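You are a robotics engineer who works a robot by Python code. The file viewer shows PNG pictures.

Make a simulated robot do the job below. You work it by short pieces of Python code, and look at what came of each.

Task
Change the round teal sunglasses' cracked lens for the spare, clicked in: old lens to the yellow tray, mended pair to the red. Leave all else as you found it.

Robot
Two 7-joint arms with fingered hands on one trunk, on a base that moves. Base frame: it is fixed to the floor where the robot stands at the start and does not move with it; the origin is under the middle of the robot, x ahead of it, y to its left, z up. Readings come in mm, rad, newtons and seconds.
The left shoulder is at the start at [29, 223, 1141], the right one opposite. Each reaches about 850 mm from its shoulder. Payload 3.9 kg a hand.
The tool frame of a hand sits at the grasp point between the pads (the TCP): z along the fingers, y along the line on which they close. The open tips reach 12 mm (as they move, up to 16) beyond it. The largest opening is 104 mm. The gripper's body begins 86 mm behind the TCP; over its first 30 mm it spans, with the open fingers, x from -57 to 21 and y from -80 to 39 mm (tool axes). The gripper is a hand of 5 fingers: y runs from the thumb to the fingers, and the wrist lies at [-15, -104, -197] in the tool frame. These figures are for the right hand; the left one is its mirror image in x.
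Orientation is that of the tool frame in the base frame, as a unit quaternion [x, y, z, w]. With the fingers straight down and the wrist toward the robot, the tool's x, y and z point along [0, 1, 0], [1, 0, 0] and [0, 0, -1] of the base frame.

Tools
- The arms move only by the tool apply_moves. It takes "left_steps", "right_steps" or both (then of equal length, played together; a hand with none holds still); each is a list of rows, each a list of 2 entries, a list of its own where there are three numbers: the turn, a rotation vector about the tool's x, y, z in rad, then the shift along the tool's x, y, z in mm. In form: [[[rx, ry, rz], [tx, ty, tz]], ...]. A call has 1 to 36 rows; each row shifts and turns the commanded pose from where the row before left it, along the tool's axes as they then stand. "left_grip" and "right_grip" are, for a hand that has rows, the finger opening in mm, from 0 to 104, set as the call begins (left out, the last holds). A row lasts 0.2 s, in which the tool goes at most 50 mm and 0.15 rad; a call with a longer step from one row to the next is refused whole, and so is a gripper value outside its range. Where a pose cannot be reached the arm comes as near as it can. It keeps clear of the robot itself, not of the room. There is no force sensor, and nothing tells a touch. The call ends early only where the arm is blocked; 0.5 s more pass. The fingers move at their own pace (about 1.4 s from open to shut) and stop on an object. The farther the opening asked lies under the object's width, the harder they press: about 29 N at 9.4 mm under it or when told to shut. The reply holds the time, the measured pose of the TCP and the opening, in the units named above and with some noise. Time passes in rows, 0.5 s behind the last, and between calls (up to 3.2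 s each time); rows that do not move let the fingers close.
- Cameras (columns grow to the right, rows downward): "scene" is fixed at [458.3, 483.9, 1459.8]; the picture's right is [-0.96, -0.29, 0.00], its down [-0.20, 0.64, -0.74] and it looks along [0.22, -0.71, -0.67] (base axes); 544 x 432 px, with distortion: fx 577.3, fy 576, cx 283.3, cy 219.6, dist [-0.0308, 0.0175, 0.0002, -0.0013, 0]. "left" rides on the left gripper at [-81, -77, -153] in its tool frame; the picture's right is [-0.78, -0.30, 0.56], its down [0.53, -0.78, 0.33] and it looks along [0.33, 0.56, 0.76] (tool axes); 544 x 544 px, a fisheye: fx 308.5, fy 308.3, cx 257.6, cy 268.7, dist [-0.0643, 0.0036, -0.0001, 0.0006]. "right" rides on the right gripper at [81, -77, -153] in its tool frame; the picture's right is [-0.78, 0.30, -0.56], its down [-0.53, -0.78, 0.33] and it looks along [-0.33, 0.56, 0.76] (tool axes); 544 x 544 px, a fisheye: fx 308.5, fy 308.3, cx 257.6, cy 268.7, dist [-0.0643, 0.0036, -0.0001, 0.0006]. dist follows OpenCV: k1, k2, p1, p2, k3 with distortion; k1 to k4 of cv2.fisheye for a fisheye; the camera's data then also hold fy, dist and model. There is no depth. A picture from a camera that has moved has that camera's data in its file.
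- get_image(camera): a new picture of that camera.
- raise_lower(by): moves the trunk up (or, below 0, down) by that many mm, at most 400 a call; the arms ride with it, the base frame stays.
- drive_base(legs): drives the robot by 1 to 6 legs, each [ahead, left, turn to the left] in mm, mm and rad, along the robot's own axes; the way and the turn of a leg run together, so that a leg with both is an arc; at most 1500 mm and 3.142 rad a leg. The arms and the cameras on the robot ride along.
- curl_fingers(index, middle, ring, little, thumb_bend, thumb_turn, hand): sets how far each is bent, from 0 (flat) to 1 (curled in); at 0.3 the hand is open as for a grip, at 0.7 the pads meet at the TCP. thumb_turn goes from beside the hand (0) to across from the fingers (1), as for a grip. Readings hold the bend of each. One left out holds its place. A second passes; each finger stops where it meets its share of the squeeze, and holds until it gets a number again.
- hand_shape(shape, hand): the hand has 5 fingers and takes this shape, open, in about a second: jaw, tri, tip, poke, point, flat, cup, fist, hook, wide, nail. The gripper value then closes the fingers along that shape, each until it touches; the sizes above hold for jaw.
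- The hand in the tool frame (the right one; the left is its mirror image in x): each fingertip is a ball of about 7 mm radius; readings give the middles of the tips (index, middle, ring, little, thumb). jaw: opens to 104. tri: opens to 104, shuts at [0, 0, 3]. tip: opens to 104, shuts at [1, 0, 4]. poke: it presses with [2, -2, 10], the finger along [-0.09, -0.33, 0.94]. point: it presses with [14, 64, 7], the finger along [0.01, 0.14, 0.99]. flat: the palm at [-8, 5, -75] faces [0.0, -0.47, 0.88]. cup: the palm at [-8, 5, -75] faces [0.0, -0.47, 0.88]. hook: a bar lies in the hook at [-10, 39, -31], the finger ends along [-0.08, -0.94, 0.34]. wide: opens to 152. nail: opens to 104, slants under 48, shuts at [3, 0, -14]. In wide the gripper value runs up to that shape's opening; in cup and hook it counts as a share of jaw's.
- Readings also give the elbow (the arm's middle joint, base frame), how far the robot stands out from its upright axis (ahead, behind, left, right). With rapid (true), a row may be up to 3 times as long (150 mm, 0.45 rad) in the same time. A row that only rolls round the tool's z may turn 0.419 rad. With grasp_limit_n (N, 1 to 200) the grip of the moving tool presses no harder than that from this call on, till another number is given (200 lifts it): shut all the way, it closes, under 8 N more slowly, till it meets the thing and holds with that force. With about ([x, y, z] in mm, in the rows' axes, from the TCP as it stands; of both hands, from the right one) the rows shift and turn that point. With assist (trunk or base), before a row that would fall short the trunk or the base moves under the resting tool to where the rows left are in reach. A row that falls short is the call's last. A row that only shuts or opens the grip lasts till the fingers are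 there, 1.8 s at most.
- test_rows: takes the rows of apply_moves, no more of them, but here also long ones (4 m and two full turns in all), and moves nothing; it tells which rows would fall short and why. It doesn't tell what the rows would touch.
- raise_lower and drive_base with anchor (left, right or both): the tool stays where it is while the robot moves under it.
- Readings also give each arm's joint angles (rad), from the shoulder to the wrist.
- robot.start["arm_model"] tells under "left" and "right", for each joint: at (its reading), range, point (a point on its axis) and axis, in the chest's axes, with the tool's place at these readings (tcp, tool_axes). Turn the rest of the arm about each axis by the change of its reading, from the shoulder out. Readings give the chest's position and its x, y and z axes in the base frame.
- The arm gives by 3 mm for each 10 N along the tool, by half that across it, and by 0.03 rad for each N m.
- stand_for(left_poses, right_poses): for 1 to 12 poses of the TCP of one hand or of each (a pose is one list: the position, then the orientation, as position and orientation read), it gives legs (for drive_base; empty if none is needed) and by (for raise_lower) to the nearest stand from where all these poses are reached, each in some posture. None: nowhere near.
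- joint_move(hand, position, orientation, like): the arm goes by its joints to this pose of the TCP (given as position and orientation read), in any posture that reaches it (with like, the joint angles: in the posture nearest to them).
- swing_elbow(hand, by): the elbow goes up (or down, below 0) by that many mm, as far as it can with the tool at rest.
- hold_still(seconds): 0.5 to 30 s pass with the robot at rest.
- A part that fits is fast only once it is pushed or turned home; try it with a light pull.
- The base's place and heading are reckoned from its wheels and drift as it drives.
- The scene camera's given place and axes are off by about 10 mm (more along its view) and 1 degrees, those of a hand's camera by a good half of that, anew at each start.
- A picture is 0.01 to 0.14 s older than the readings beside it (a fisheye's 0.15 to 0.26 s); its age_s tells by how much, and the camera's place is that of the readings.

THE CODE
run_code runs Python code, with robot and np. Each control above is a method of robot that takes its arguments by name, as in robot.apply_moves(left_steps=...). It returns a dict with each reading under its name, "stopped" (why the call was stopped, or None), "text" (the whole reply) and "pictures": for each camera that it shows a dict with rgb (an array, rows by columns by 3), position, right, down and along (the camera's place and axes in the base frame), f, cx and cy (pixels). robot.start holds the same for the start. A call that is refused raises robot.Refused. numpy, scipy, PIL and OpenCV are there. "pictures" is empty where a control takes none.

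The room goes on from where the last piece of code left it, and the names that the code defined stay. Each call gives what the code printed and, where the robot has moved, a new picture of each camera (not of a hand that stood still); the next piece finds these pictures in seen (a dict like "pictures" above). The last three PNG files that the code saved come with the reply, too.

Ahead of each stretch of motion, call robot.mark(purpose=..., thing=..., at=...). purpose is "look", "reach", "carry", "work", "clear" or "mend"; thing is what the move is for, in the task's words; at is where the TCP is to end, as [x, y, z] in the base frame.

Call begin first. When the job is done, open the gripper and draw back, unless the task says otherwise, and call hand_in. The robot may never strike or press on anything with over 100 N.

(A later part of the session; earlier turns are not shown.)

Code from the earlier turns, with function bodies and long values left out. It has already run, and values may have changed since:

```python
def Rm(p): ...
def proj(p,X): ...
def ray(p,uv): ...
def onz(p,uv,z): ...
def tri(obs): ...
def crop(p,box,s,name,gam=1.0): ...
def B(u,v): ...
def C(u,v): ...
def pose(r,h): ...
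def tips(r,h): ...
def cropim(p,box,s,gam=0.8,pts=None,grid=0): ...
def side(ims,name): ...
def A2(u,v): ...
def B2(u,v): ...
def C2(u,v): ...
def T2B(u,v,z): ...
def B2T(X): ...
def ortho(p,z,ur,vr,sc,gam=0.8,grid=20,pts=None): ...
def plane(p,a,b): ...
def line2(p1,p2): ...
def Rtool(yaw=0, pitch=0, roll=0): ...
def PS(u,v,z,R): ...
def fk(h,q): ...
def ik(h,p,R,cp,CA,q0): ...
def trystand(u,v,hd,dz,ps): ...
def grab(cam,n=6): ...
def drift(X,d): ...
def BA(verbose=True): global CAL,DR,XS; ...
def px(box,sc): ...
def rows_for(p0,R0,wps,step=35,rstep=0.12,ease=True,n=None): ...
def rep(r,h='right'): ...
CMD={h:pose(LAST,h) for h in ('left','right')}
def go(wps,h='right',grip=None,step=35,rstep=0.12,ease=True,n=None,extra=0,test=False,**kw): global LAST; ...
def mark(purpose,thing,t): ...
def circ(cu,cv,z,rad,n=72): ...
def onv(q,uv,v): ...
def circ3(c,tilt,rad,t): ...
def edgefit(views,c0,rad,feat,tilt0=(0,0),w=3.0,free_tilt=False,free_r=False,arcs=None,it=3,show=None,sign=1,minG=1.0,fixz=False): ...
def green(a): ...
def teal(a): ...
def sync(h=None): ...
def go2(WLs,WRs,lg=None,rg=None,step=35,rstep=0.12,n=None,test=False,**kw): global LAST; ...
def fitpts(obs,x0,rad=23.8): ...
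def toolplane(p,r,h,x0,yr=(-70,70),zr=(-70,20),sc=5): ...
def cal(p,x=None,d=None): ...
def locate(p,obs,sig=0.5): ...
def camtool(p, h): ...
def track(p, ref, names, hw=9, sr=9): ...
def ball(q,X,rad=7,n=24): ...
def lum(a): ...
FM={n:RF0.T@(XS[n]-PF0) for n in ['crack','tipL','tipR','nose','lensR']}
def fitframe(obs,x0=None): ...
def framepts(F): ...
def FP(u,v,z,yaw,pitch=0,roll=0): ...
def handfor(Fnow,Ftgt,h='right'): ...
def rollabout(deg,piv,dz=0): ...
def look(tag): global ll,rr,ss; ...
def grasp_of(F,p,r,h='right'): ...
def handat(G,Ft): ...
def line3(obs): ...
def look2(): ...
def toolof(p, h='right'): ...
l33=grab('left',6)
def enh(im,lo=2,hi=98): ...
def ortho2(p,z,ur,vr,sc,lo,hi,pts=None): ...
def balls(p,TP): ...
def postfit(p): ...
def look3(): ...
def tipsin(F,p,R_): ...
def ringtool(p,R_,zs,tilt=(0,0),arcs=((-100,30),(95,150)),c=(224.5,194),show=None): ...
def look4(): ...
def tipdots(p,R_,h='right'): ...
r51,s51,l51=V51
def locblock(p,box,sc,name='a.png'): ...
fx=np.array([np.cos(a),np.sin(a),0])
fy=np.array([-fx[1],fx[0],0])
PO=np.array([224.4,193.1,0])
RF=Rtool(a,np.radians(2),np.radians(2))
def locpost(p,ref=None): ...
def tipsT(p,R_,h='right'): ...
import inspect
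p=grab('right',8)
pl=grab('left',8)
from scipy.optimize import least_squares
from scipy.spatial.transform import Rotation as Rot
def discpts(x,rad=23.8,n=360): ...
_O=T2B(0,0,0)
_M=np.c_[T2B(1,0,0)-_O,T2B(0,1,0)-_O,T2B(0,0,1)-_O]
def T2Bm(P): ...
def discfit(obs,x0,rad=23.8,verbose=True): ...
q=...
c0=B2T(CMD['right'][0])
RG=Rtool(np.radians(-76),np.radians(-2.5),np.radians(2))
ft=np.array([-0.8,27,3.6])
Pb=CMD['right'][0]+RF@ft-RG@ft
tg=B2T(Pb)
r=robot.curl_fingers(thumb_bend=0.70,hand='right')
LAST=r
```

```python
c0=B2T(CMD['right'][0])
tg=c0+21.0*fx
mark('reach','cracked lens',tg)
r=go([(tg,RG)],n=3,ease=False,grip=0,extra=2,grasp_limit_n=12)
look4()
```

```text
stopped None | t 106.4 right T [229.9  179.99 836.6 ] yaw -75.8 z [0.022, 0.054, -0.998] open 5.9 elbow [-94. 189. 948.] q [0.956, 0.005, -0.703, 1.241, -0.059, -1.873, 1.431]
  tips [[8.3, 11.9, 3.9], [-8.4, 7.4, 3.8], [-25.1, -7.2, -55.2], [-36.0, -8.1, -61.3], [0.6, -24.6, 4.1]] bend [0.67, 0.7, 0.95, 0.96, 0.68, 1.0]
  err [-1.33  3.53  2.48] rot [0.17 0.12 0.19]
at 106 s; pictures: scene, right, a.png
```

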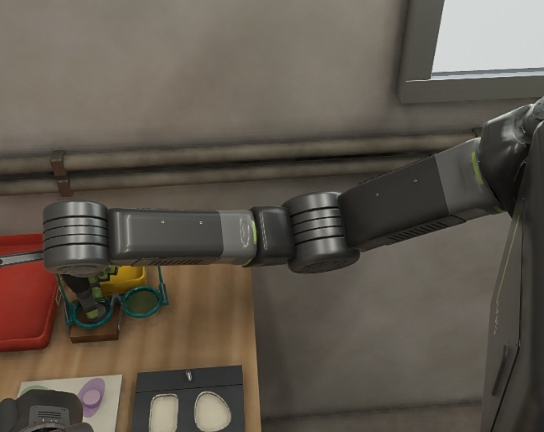

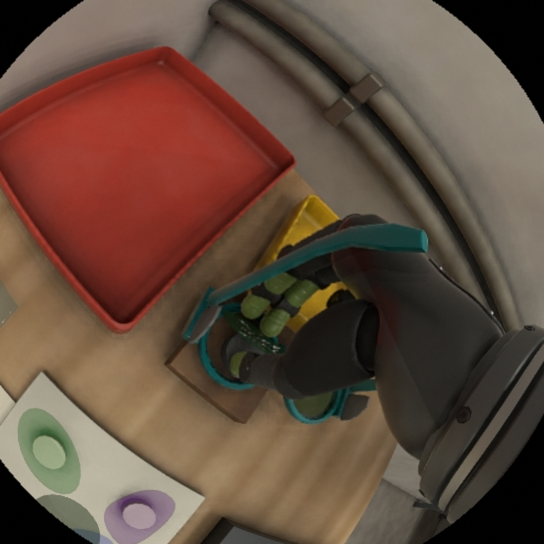

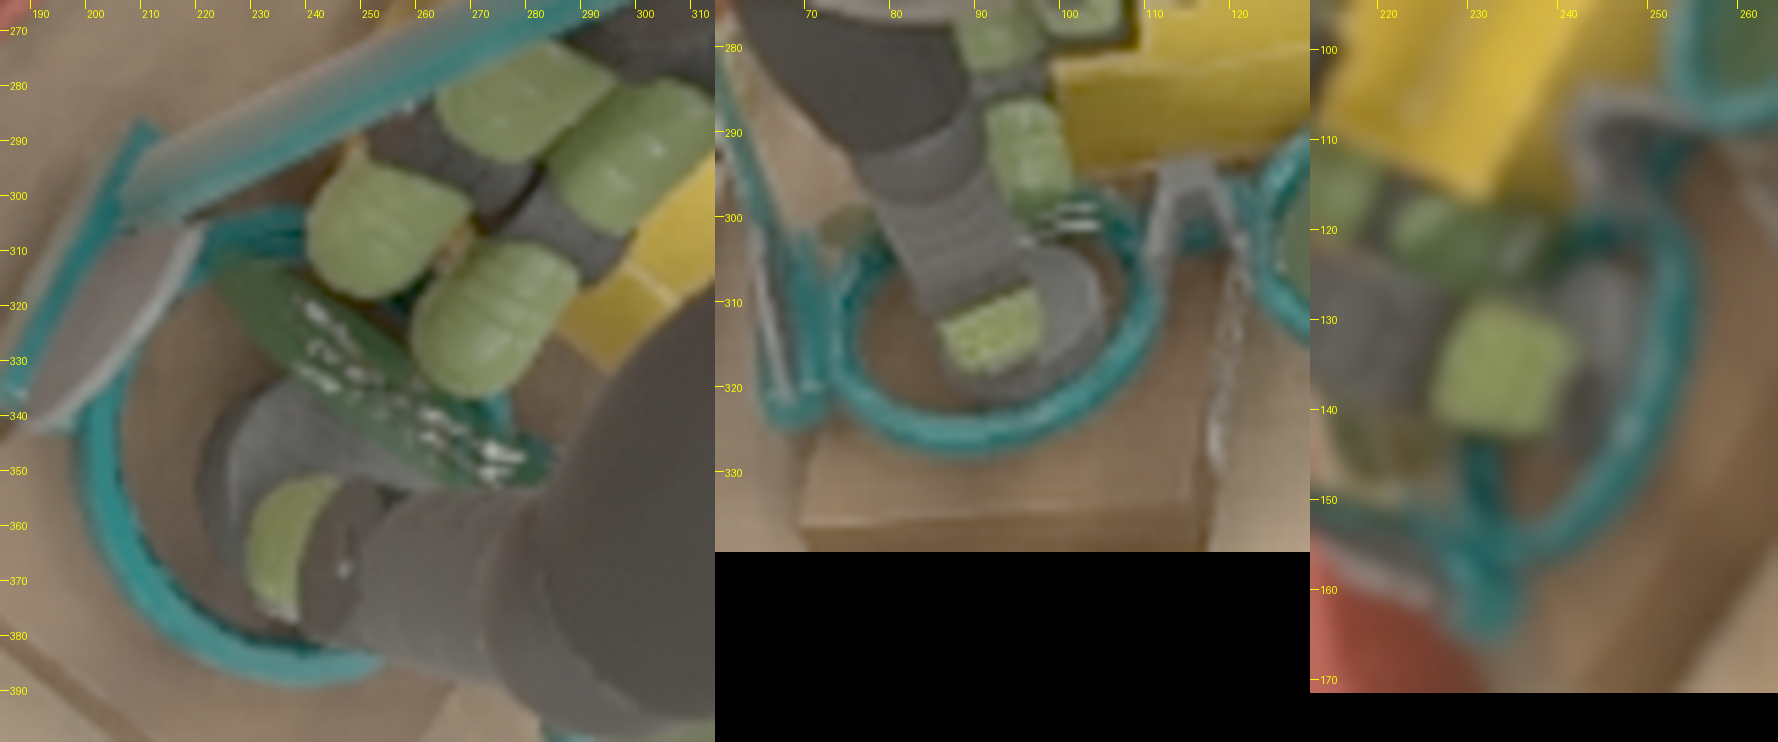

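```python
p=grab('right',8); pl=grab('left',8); pl['fix']=l33['fix']; ps=grab('scene',8)
try:
    locpost(p)
except Exception as e: print('loc',e)
for t in tipsT(p,LAST): print(((t-PO)@fx).round(1),((t-PO)@fy).round(1),t[2].round(1))
side([cropim(p,(205,290,305,390),8,gam=0.5,grid=10),cropim(ps,(65,275,125,335),13,gam=0.5,grid=5)],'a.png')
side([cropim(pl,(195,95,265,165),13,gam=0.5,grid=5)],'b.png')
```

```text
circle [225.22 192.54 823.8 ] tilt [ 0. -0.] r 14.0 n [35] med 1.17
['blockf', 'sheet2', 'sheet1', 'redtopL', 'ped']
fix [ 0.23 -0.   -0.16] [ 0.34  0.49 -1.1 ] rms 0.51
25.5 11.7 831.8
20.9 -5.0 831.5
-11.0 4.1 833.0
at 106 s; pictures: a.png, b.png
```

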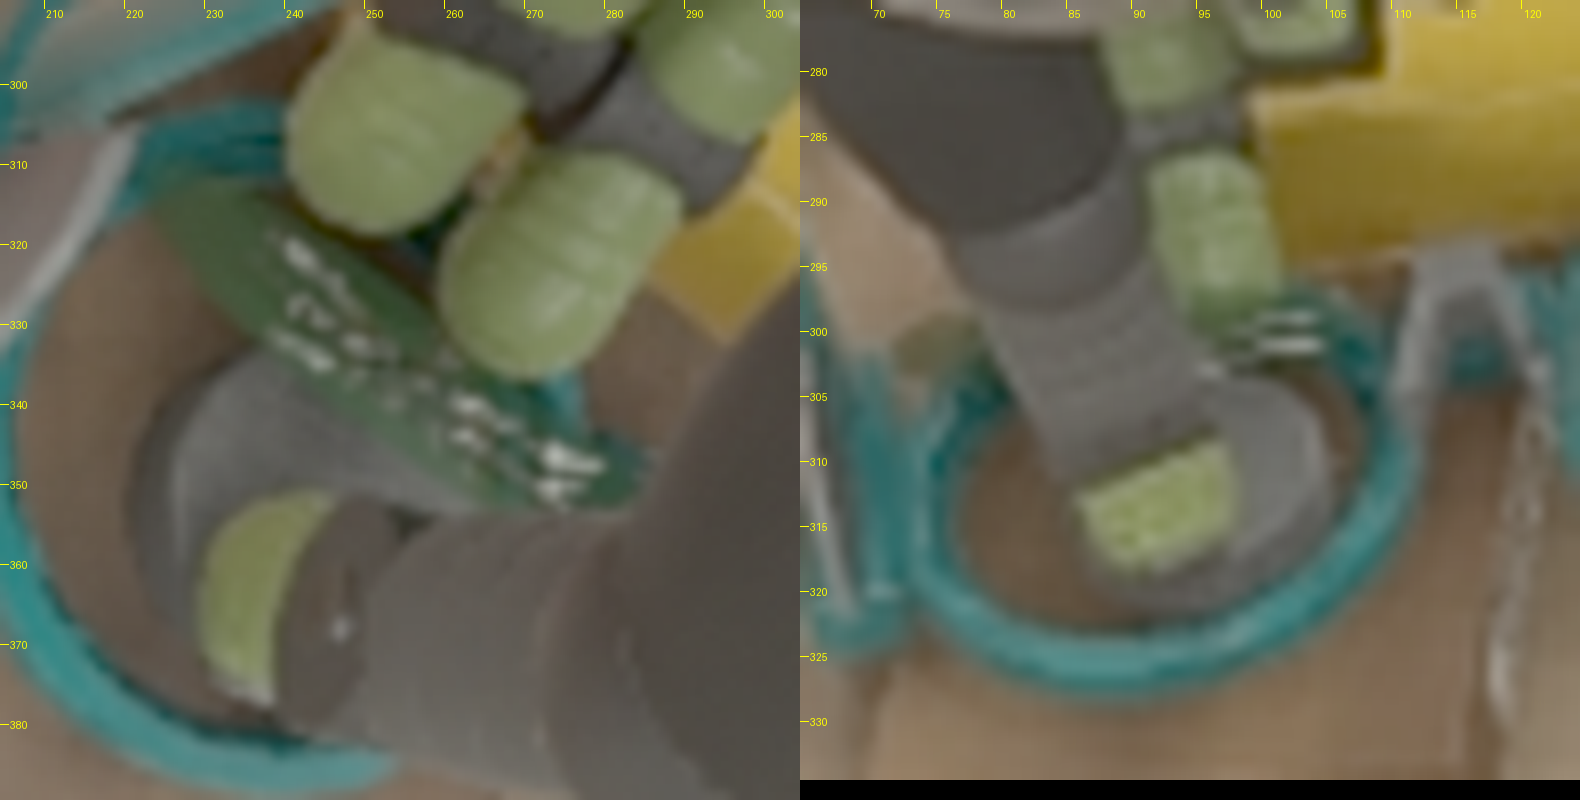

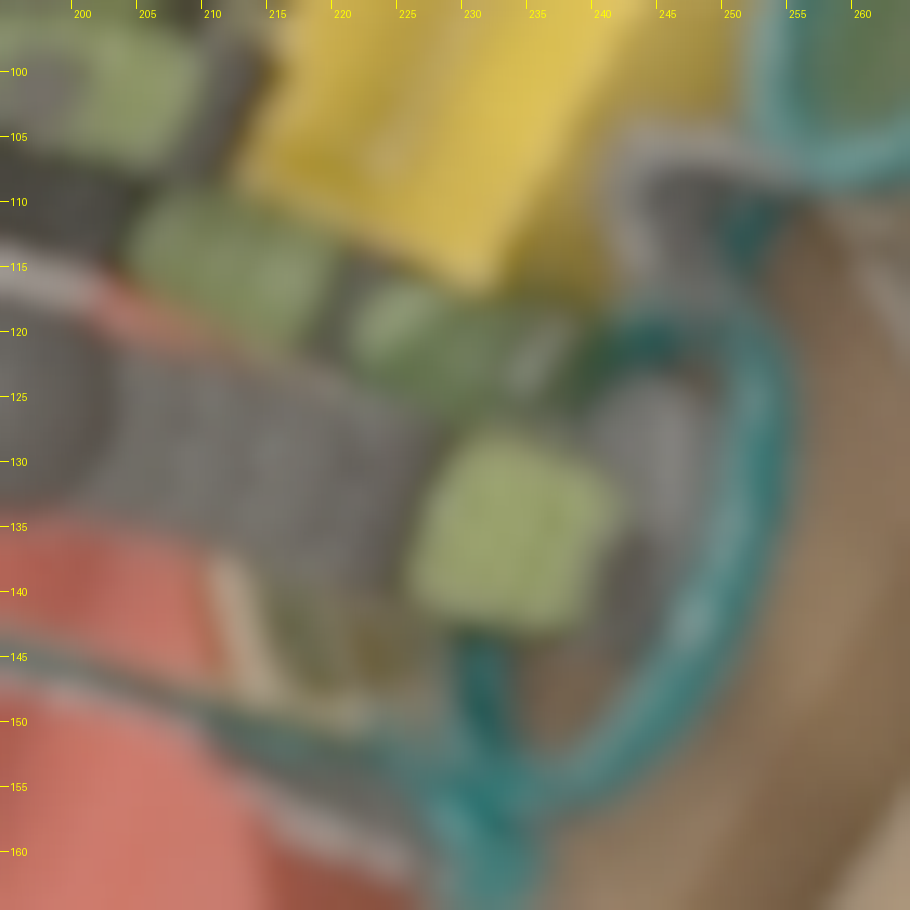

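```python
c0=B2T(CMD['right'][0])
tg=c0+np.array([0,0,5.0])-1.0*fx
mark('reach','cracked lens',tg)
r=go([(tg,RG)],n=4)
look4()
```

```text
stopped None | t 107.8 right T [228.92 176.71 840.8 ] yaw -76.1 z [0.024, 0.046, -0.999] open 2.4 elbow [-94. 188. 948.] q [0.962, 0.007, -0.703, 1.248, -0.065, -1.885, 1.428]
  tips [[7.7, 5.2, 3.6], [-7.7, 2.9, 2.8], [-24.2, -7.5, -63.0], [-35.3, -8.1, -69.4], [1.4, -11.0, 3.3]] bend [0.71, 0.71, 1.0, 1.0, 0.67, 1.0]
  err [-2.06 -0.73  1.68] rot [-0.23 -0.13 -0.07]
at 108 s; pictures: scene, right, a.png
```

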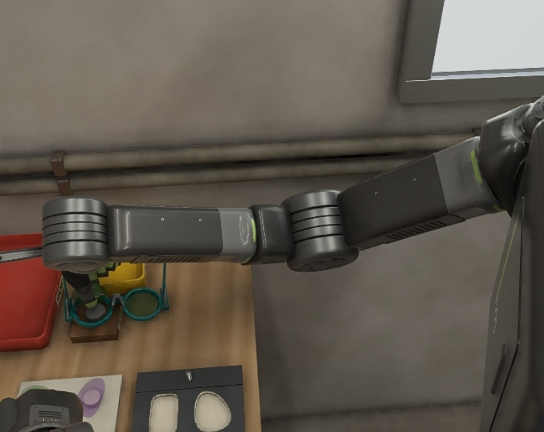

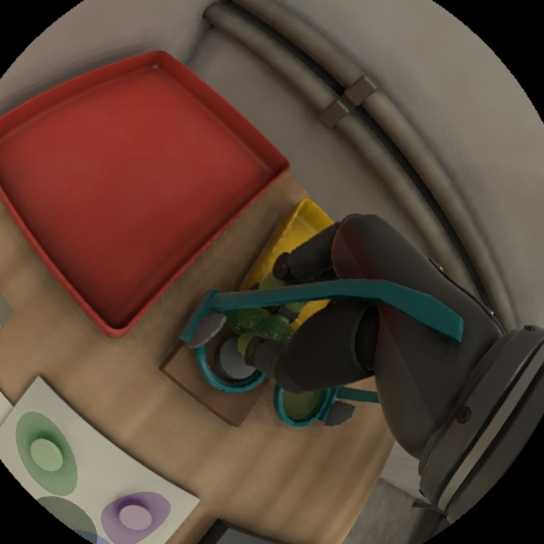

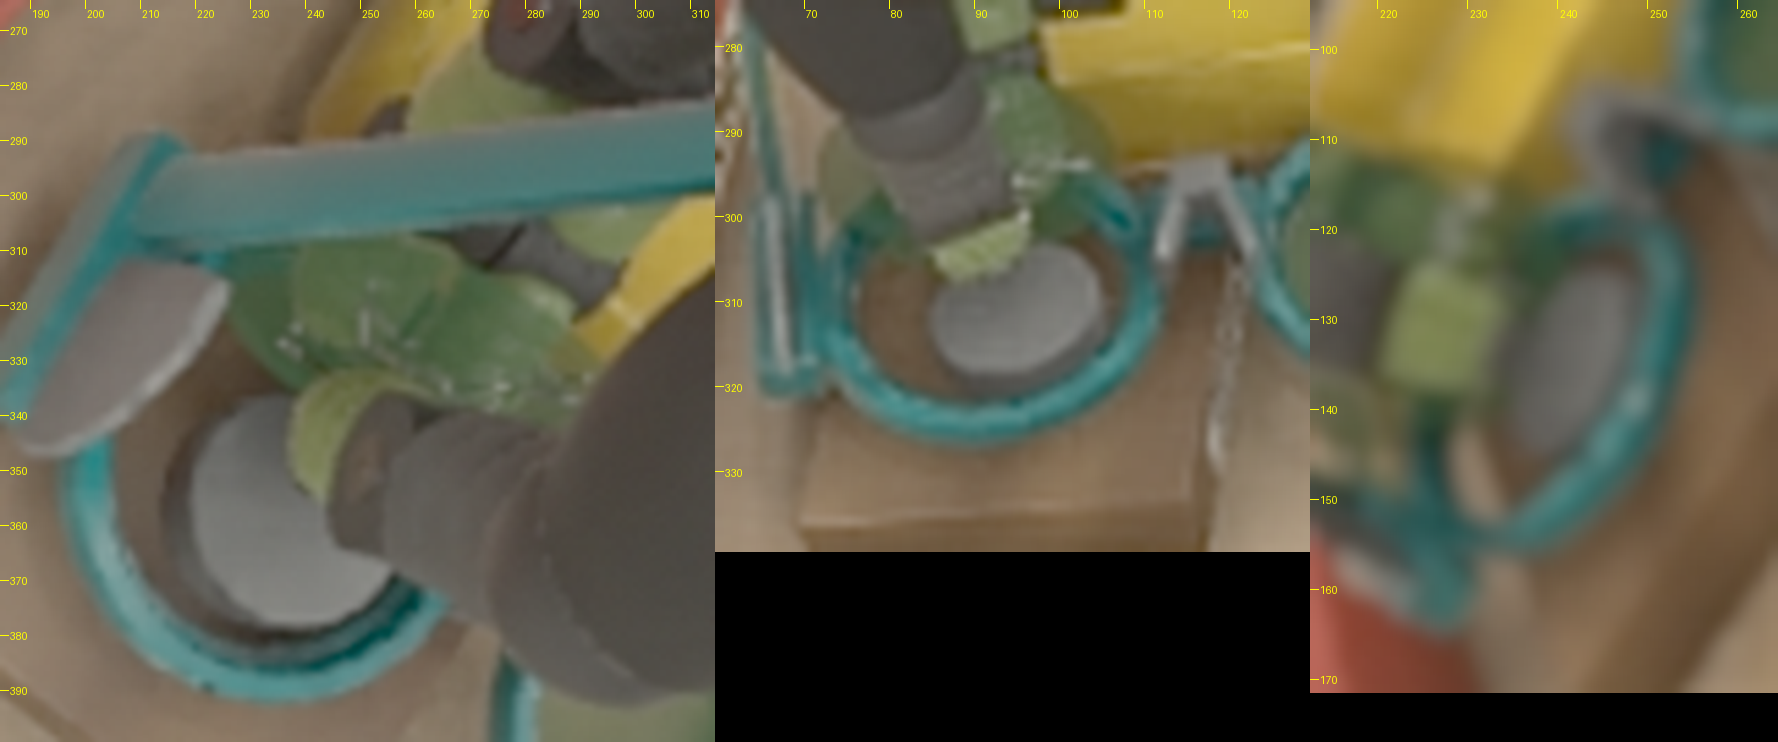

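```python
p=grab('right',8); pl=grab('left',8); pl['fix']=l33['fix']; ps=grab('scene',8)
try:
    locpost(p)
except Exception as e: print('loc',e)
for t in tipsT(p,LAST): print(((t-PO)@fx).round(1),((t-PO)@fy).round(1),t[2].round(1))
side([cropim(p,(170,230,480,440),3.2,gam=0.5,grid=20),cropim(ps,(50,255,180,345),7,gam=0.5,grid=10)],'a.png')
side([cropim(pl,(140,0,310,190),5,gam=0.5,grid=10),cropim(ps,(65,275,125,335),13,gam=0.5,grid=5)],'b.png')
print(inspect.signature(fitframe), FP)
```

```text
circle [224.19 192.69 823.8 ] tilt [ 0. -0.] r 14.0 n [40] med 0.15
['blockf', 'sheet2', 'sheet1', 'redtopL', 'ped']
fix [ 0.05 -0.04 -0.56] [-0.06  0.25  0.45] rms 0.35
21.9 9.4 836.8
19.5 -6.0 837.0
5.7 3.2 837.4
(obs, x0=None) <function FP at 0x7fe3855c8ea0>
at 108 s; pictures: a.png, b.png
```

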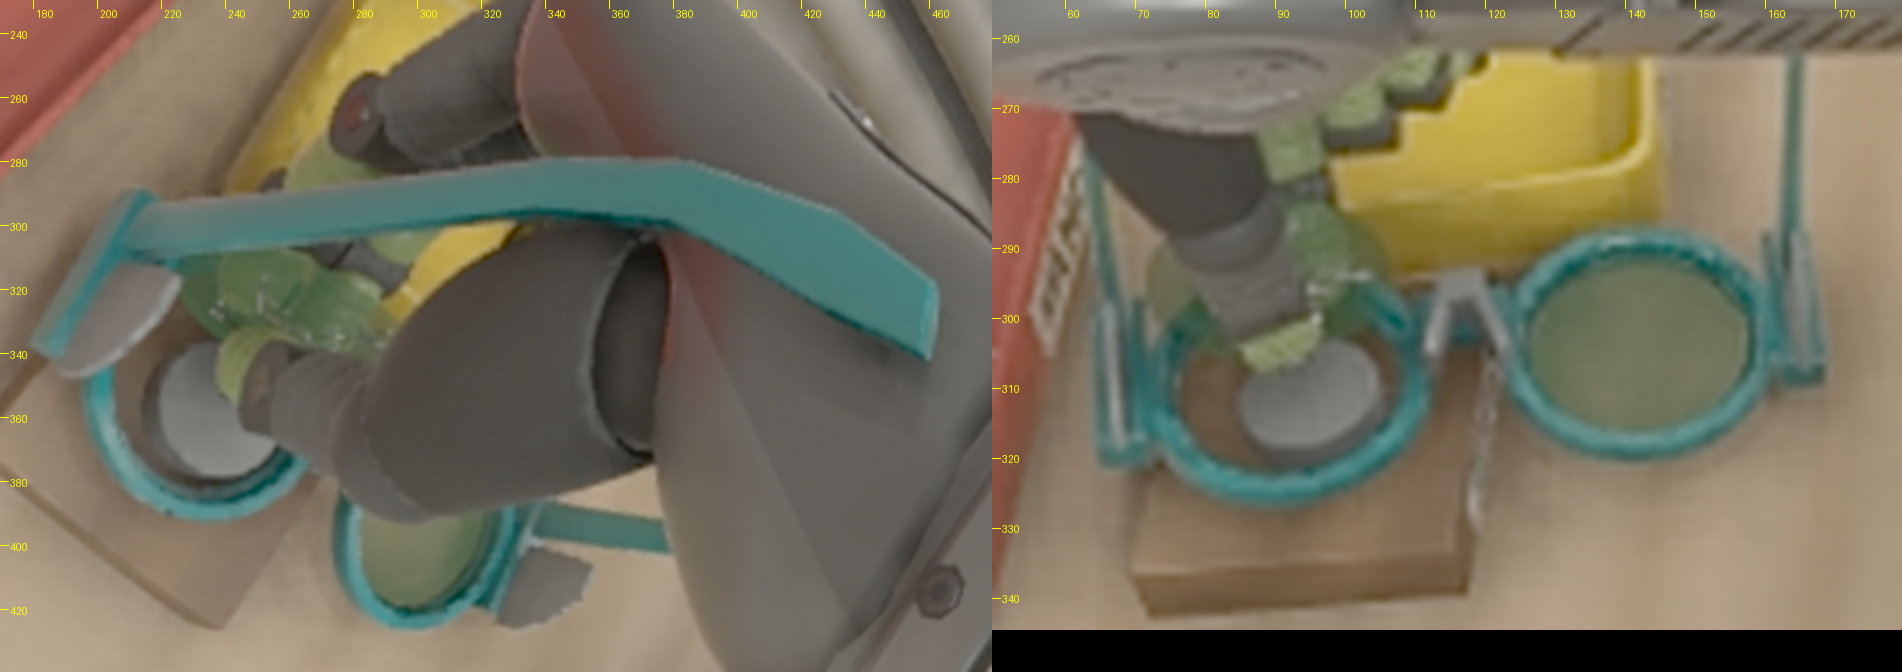

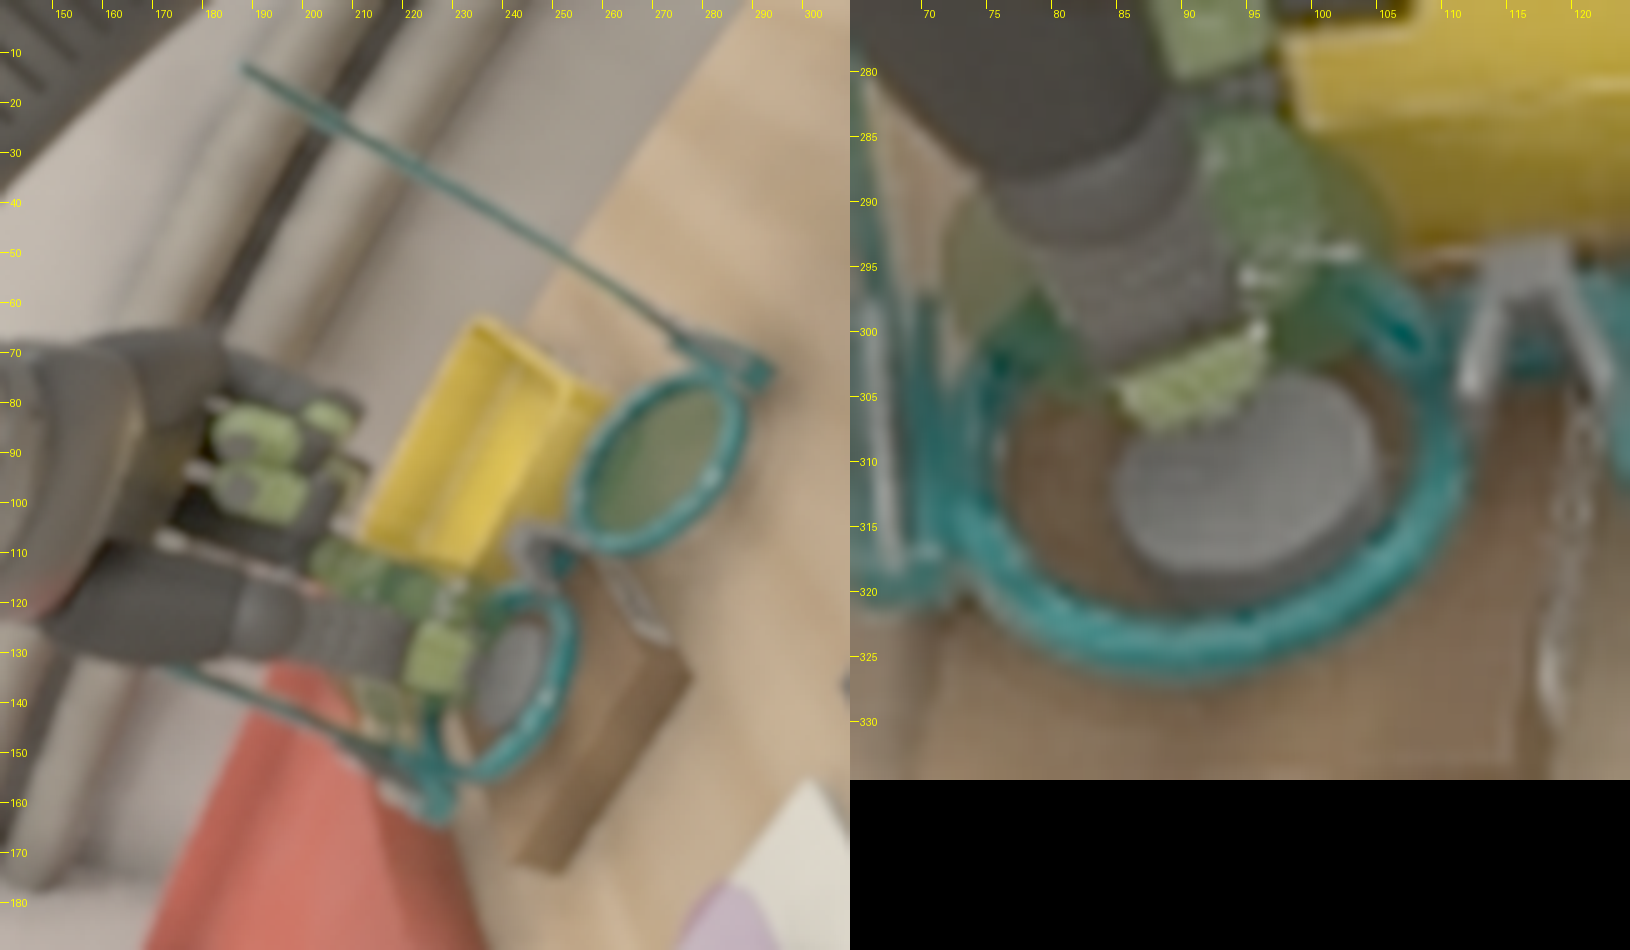

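```python
qs=np.array([(945,260),(965,205),(960,330),(1020,372),(1090,390),(1320,355),(1385,265),(1365,195),(1310,145)],float); qs[:,0]-=850; qs=qs/13+[65,275]-0.5
qr=np.array([(228,280),(265,365),(305,393),(560,290),(600,330)])/5.5+[185,265]-0.5
a=np.radians(80); rv=np.cross([0,0,1],fx)*a
xl=discfit([(p,qr),(ps,qs)],[229,181,838,rv[0],rv[1]])
d=xl[:3]-PO; print('rel',d@fx,d@fy)
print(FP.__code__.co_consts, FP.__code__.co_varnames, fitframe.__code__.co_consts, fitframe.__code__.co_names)
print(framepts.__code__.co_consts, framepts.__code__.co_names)
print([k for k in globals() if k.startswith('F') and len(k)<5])
```

```text
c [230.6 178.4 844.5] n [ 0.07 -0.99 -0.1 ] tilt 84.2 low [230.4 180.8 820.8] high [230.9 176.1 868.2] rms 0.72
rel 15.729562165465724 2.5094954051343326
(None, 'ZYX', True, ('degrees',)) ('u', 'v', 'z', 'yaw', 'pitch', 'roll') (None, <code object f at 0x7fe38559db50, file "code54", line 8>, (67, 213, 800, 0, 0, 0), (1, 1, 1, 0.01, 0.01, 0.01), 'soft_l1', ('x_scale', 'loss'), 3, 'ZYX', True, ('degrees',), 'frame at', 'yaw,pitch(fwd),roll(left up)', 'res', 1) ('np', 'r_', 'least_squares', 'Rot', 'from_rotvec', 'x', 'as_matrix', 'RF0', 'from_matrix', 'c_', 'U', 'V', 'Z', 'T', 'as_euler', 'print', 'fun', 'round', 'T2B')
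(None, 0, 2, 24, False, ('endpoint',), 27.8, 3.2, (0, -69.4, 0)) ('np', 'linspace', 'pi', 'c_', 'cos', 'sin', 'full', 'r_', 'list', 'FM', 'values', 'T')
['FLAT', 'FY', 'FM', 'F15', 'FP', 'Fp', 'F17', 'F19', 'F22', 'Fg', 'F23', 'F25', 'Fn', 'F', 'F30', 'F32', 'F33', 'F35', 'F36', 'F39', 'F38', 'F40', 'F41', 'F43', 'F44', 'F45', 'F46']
at 108 s; pictures: none, as the robot has not moved
```

```python
print(FM)
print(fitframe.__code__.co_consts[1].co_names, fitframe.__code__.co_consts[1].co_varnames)
def ringpts(F,which=0,rad=25.3,z=4.0,n=720):
    t=np.linspace(0,2*np.pi,n,endpoint=False)
    P=np.c_[rad*np.cos(t),rad*np.sin(t)-69.4*which,np.full(n,z)]
    return P@F[1].T+F[0]
def Fof(x): return FP(*x)
def framefit(obs,x0,verbose=True):
    # obs: (p, name, pts); name 'L','R' ring centre lines, or FM point names
    cs=[(cal(p),n,np.atleast_2d(np.asarray(q,float))) for p,n,q in obs]
    def f(x):
        F=Fof(x); out=[]
        for c,n,q in cs:
            if n in ('L','R'):
                uv=proj(c,ringpts(F,0 if n=='L' else 1))
                d=np.linalg.norm(uv[None]-q[:,None],axis=2); i=d.argmin(1)
                t=uv[(i+1)%720]-uv[i-1]; t/=np.linalg.norm(t,axis=1)[:,None]+1e-9
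                e=q-uv[i]; out.append(e[:,0]*t[:,1]-e[:,1]*t[:,0])
            else:
                out.append((np.atleast_2d(proj(c,(F[0]+F[1]@np.array(FM[n],float))[None]))-q).ravel())
        return np.concatenate(out)
    s=least_squares(f,x0,loss='soft_l1')
    if verbose: print('frame',s.x.round(1),'rms',np.sqrt(np.mean(s.fun**2)).round(2), np.abs(s.fun).max().round(1))
    return s.x
Ft=FP(225,193,818,-78,-8,10); print(Ft)
S=lambda pts:np.array([((x-992)/7+50-.5,y/7+255-.5) for x,y in pts])
Rr=lambda pts:np.array([(x/3.2+170-.5,y/3.2+230-.5) for x,y in pts])
Ll=lambda pts:np.array([(x/5+140-.5,y/5-.5) for x,y in pts])
obs=[(ps,'L',S([(1160,400),(1200,470),(1280,490),(1370,455),(1418,380)])),
(ps,'R',S([(1515,345),(1560,260),(1640,238),(1720,265),(1760,340),(1720,425),(1640,447),(1555,420)])),
(p,'L',Rr([(97,400),(120,465),(160,500),(215,512),(270,493)])),
(p,'R',Rr([(341,540),(360,595),(410,622),(470,600),(508,530)])),
(p,'tipL',Rr([(933,322)])),
(pl,'tipR',Ll([(243,68)])),
(pl,'R',Ll([(578,500),(620,420),(700,377),(738,410),(705,490),(620,548)])),
(pl,'L',Ll([(530,595),(572,640),(545,705),(480,770)]))]
xf=framefit(obs,[225,193,818,-78,-8,10])
Fn=FP(*xf)
for k in FM: print(k,B2T(Fn[0]+Fn[1]@np.array(FM[k],float)).round(1))
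```

```text
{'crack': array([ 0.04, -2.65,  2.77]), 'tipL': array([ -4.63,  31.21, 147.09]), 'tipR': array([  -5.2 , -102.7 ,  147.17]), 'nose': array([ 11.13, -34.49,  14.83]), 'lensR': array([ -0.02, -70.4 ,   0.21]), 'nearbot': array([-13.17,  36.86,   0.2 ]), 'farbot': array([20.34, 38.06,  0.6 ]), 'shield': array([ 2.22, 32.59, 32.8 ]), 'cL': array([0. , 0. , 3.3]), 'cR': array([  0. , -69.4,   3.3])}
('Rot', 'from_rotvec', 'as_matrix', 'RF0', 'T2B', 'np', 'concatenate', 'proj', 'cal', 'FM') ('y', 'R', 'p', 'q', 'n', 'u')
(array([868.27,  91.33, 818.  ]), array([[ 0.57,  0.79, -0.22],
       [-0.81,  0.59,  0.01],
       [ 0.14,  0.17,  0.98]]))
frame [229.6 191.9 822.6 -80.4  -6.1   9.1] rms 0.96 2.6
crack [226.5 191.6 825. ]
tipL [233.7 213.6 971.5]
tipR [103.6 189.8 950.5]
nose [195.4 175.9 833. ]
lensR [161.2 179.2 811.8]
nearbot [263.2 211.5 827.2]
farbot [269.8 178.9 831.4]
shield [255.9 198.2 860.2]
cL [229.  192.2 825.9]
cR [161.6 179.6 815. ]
at 108 s; pictures: none, as the robot has not moved
```

```python
c0=B2T(CMD['right'][0])
RY=Rtool(np.radians(-76),np.radians(-8),np.radians(2))
wps=[(c0+np.array([-1.5,-0.5,12]),RG),(c0+np.array([-5,-6,25]),RG),((213,128,860),RY),((208,98,846),RY),((208,94,824),RY)]
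go(wps,test=True,n=12)
mark('carry','cracked lens',(208,94,824))
r=go(wps[:3],n=7)
p=grab('right',4); ps=grab('scene',4); pl=grab('left',4); pl['fix']=l33['fix']
side([cropim(p,(150,220,420,480),3,gam=0.6,grid=20),cropim(pl,(140,0,310,190),4,gam=0.6,grid=10)],'a.png')
```

```text
[[231. 177. 839.]
 [230. 177. 846.]
 [229. 176. 855.]
 [226. 172. 864.]
 [223. 163. 864.]
 [219. 151. 863.]
 [215. 136. 861.]
 [212. 123. 859.]
 [209. 109. 854.]
 [208. 100. 848.]
 [208.  96. 841.]
 [208.  94. 832.]
 [208.  94. 824.]]
every row is in reach
right fingertips at the last pose, as now bent (base frame): [[900.0, -6.0, 822.0], [886.0, -14.0, 822.0], [871.0, -24.0, 888.0], [861.0, -31.0, 894.0], [885.0, 3.0, 824.0]]
stopped None | t 109.7 right T [212.39 127.98 862.7 ] yaw -75.8 z [-0.001, 0.138, -0.99] open 2.4 elbow [-104.  154.  954.] q [0.979, 0.113, -0.599, 1.309, 0.051, -1.916, 1.323]
  tips [[7.3, 4.1, 3.1], [-9.3, 2.6, 3.1], [-25.6, -3.5, -65.7], [-37.2, -5.0, -71.4], [-0.4, -12.5, 3.0]] bend [0.71, 0.71, 1.0, 1.0, 0.67, 1.0]
  err [-0.61 -0.02  2.7 ] rot [-0.29 -0.09  0.25]
at 110 s; pictures: scene, right, a.png
```

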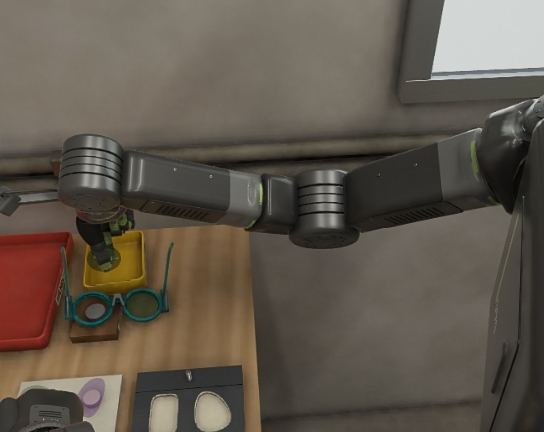

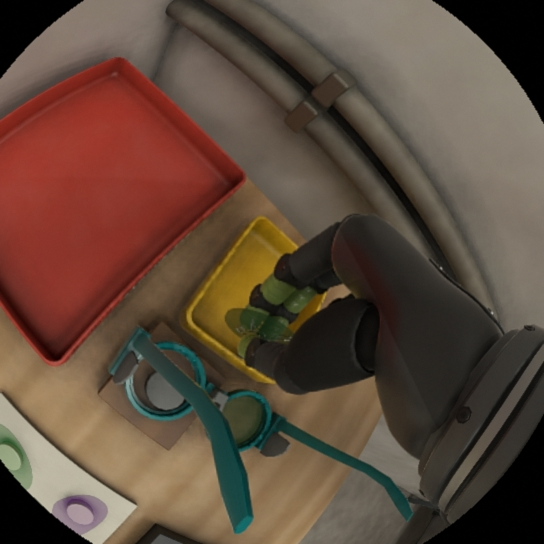

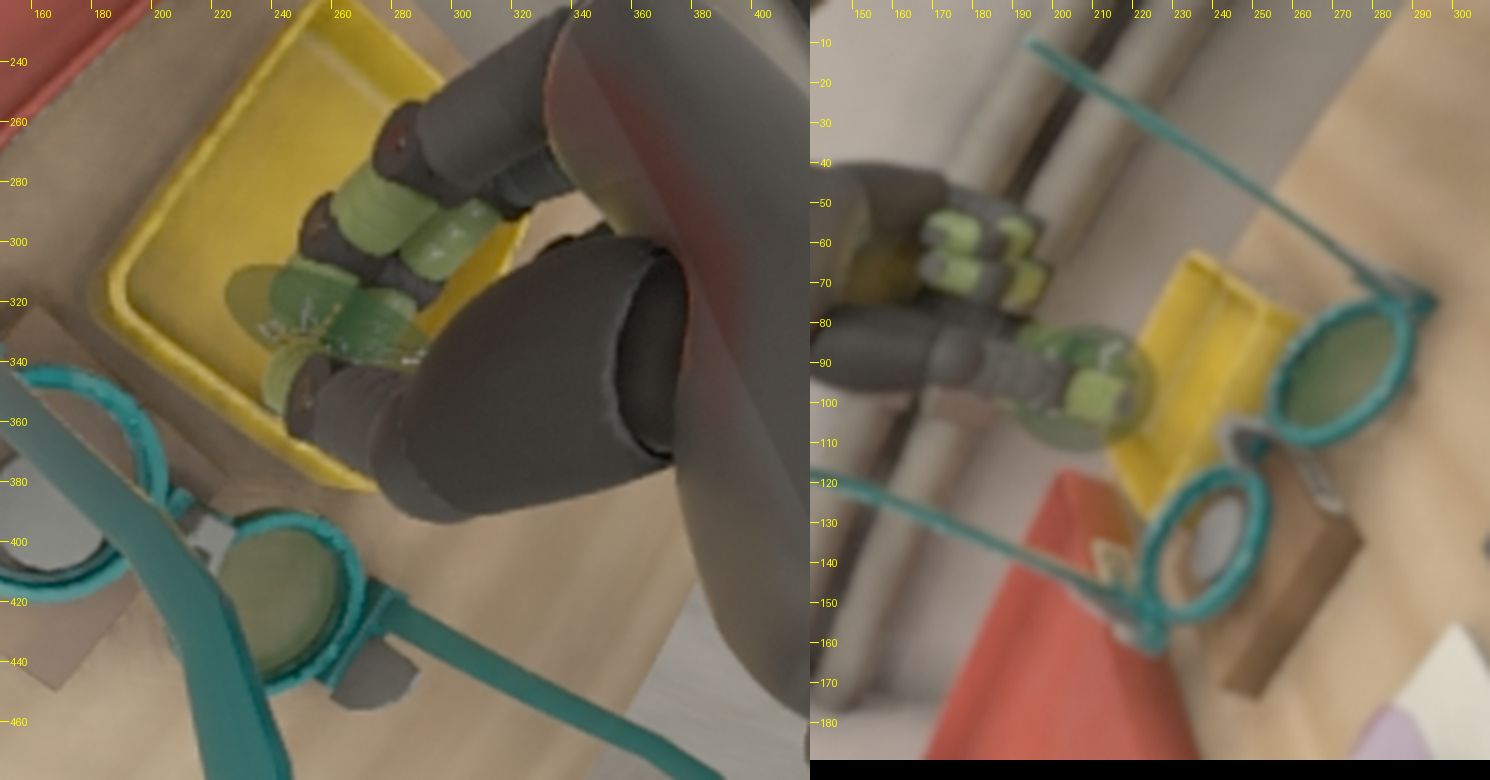

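```python
p=grab('right',8); ps=grab('scene',8); pl=grab('left',8); pl['fix']=l33['fix']
ql=np.array([((x-810)/4+140-.5,y/4-.5) for x,y in [(1155,390),(1140,345),(1095,325),(1045,335),(1020,410),(1045,440),(1090,451),(1135,432)]])
qr=np.array([(x/3+150-.5,y/3+220-.5) for x,y in [(224,290),(240,267),(270,266),(245,330),(410,320),(425,347),(380,362),(330,356)]])
a=np.radians(100); rv=np.cross([0,0,1],fx)*a
xl=discfit([(p,qr),(pl,ql)],[213,125,865,rv[0],rv[1]])
side([ortho(p,826.5,(140,290),(10,170),5,gam=0.6,grid=20),ortho(ps,826.5,(140,290),(10,170),5,gam=0.6,grid=20)],'a.png')
side([cropim(p,(90,300,440,544),4,gam=0.6,grid=20)],'b.png')
side([cropim(ps,(50,230,190,350),8,gam=0.6,grid=10)],'c.png')
r60=p; s60=ps; l60=pl
```

```text
c [215.3 128.3 864.8] n [ 0.38 -0.92 -0.09] tilt 85.1 low [214.6 130.3 841.1] high [215.9 126.4 888.5] rms 1.77
at 110 s; pictures: a.png, b.png, c.png
```

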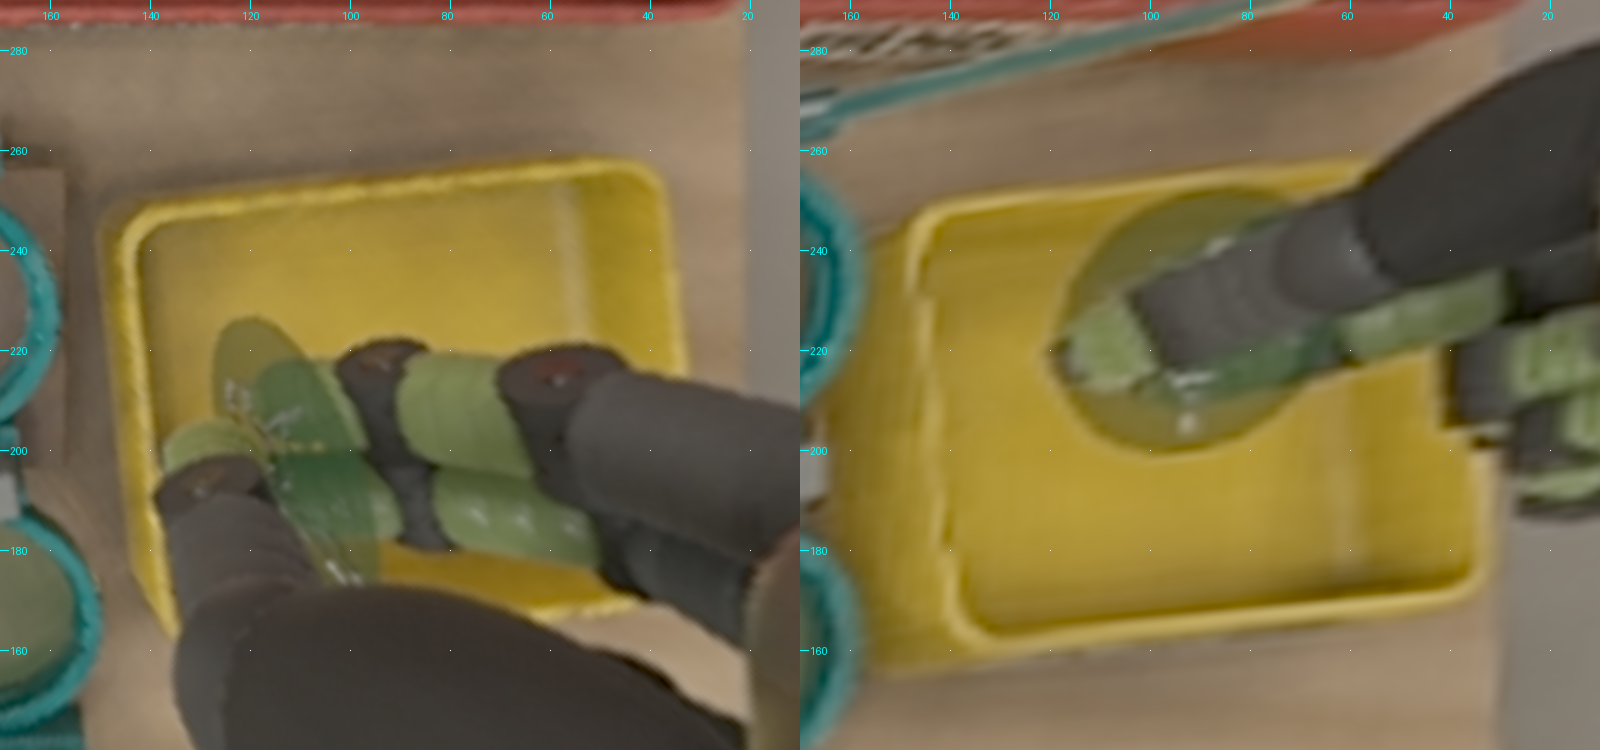

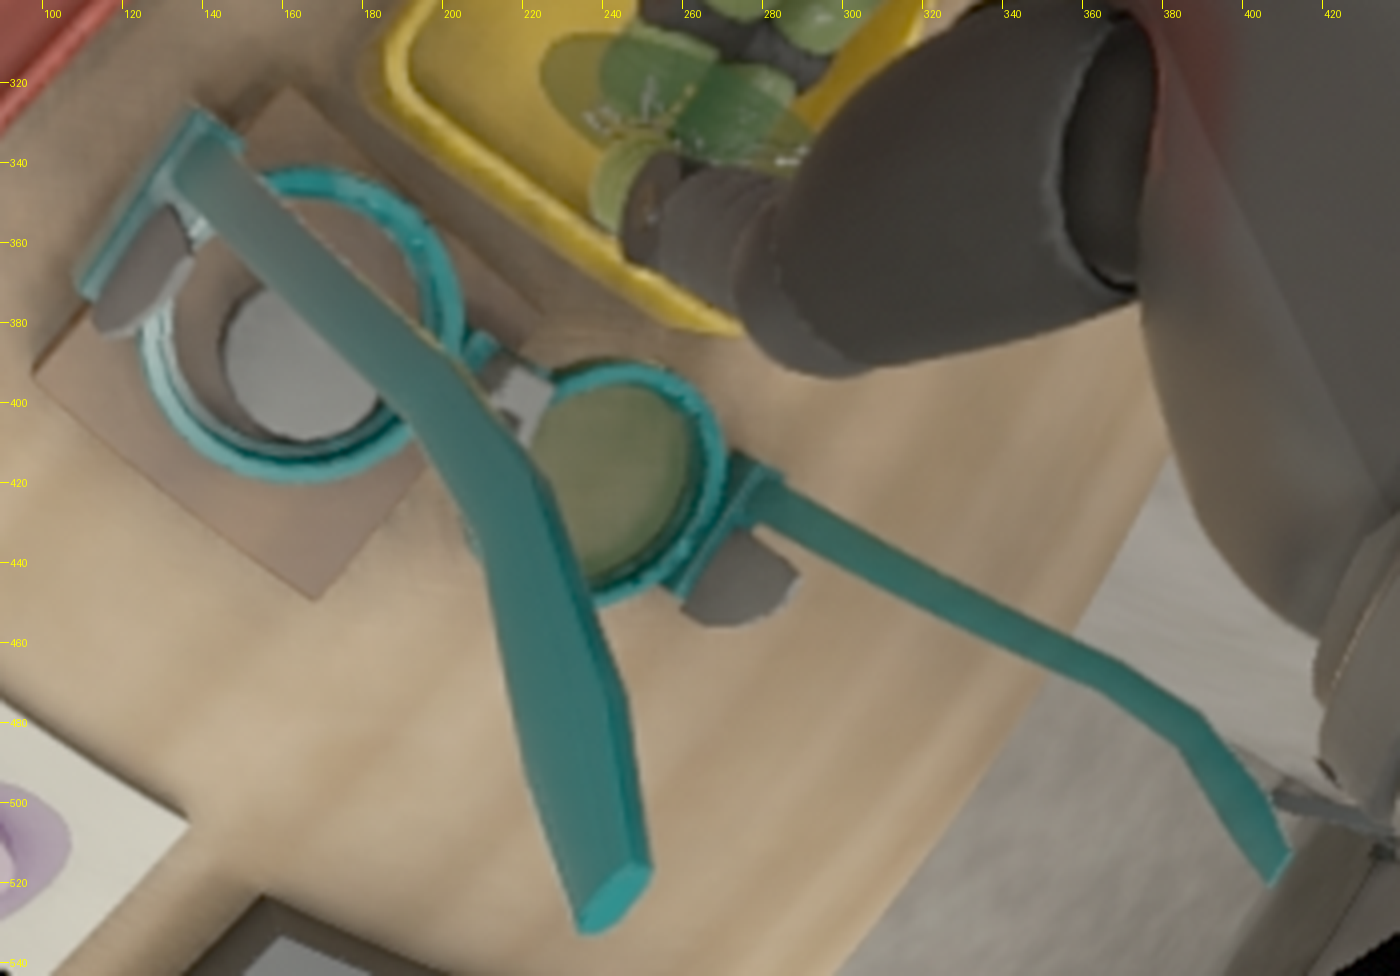

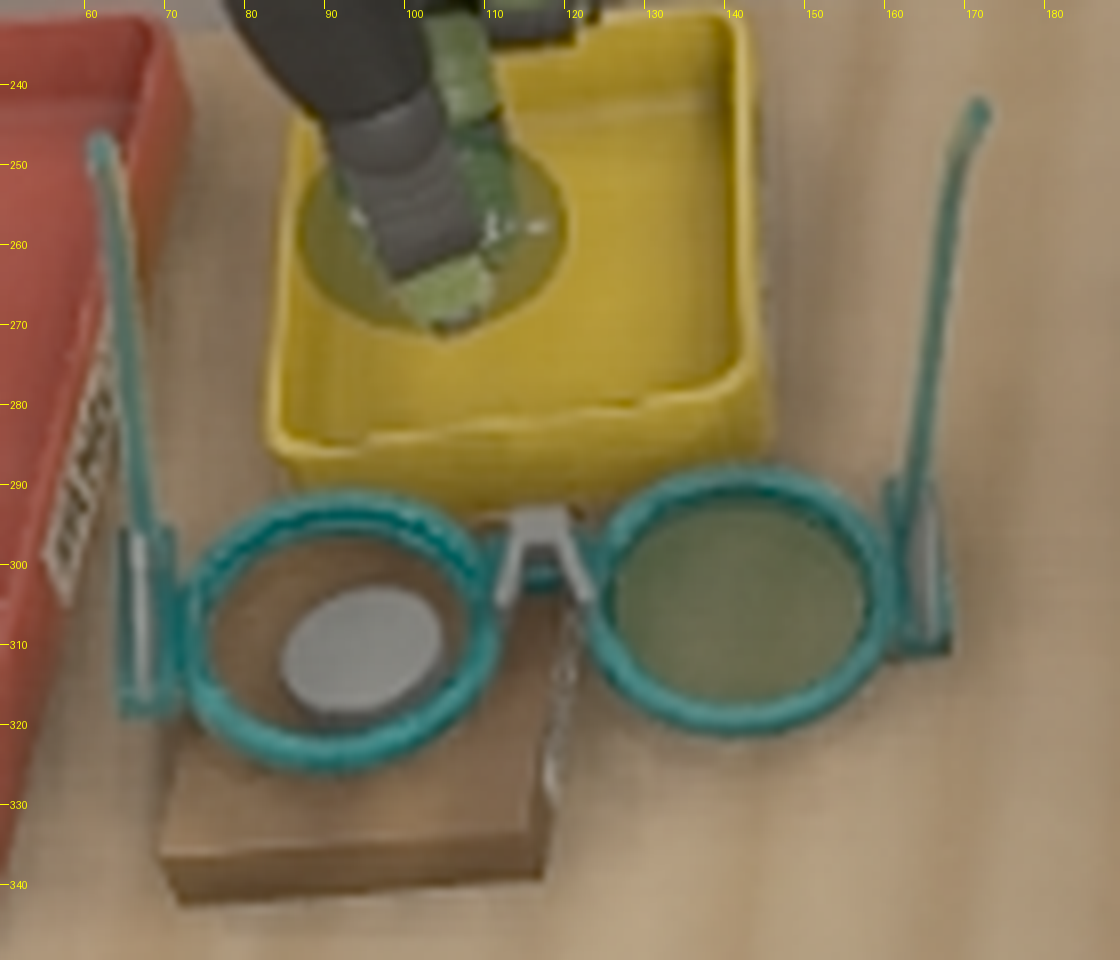

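```python
try:
    o=track(r60,r51,['blockc','blockf','sheet2','sheet1','redtopL'],hw=7,sr=10); print(o)
except Exception as e: print(e)
print({k:np.round(B2T(v),1) if np.size(v)==3 else v for k,v in XS.items()})
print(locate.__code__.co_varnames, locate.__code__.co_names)
Rr=lambda pts:np.array([(x/4+90-.5,y/4+300-.5) for x,y in pts])
for k in ['blockc','blockf','sheet2','sheet1','redtopL','ped']:
    print(k,proj(cal(r60),np.array(XS[k])[None]).round(1))
print(Rr([(35,370),(315,600),(190,822),(290,88)]))
```

```text
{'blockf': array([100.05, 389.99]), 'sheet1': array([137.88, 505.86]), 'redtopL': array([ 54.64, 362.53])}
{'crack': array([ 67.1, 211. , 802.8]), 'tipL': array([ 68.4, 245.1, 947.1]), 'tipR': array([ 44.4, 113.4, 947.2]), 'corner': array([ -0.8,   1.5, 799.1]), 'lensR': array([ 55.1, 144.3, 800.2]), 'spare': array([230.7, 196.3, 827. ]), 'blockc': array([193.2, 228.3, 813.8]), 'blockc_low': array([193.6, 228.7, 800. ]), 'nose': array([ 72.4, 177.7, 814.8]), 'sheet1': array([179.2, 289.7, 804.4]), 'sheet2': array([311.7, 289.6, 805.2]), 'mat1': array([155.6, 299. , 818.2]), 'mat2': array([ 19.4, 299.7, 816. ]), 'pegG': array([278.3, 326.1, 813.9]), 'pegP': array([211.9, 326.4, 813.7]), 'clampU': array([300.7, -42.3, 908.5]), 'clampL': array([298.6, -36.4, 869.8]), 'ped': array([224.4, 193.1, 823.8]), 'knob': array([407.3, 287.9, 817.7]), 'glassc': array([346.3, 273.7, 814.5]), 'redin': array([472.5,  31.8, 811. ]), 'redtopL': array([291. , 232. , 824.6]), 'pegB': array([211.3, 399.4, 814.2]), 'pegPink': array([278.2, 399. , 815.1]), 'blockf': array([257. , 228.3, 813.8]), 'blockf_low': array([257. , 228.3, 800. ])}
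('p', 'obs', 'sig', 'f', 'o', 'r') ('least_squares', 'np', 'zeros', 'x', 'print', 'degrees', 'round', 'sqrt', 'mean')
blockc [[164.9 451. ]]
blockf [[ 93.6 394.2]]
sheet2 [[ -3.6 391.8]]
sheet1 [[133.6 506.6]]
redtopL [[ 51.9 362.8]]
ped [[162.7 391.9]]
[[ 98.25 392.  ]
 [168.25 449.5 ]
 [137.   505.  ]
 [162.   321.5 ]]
at 110 s; pictures: none, as the robot has not moved
```

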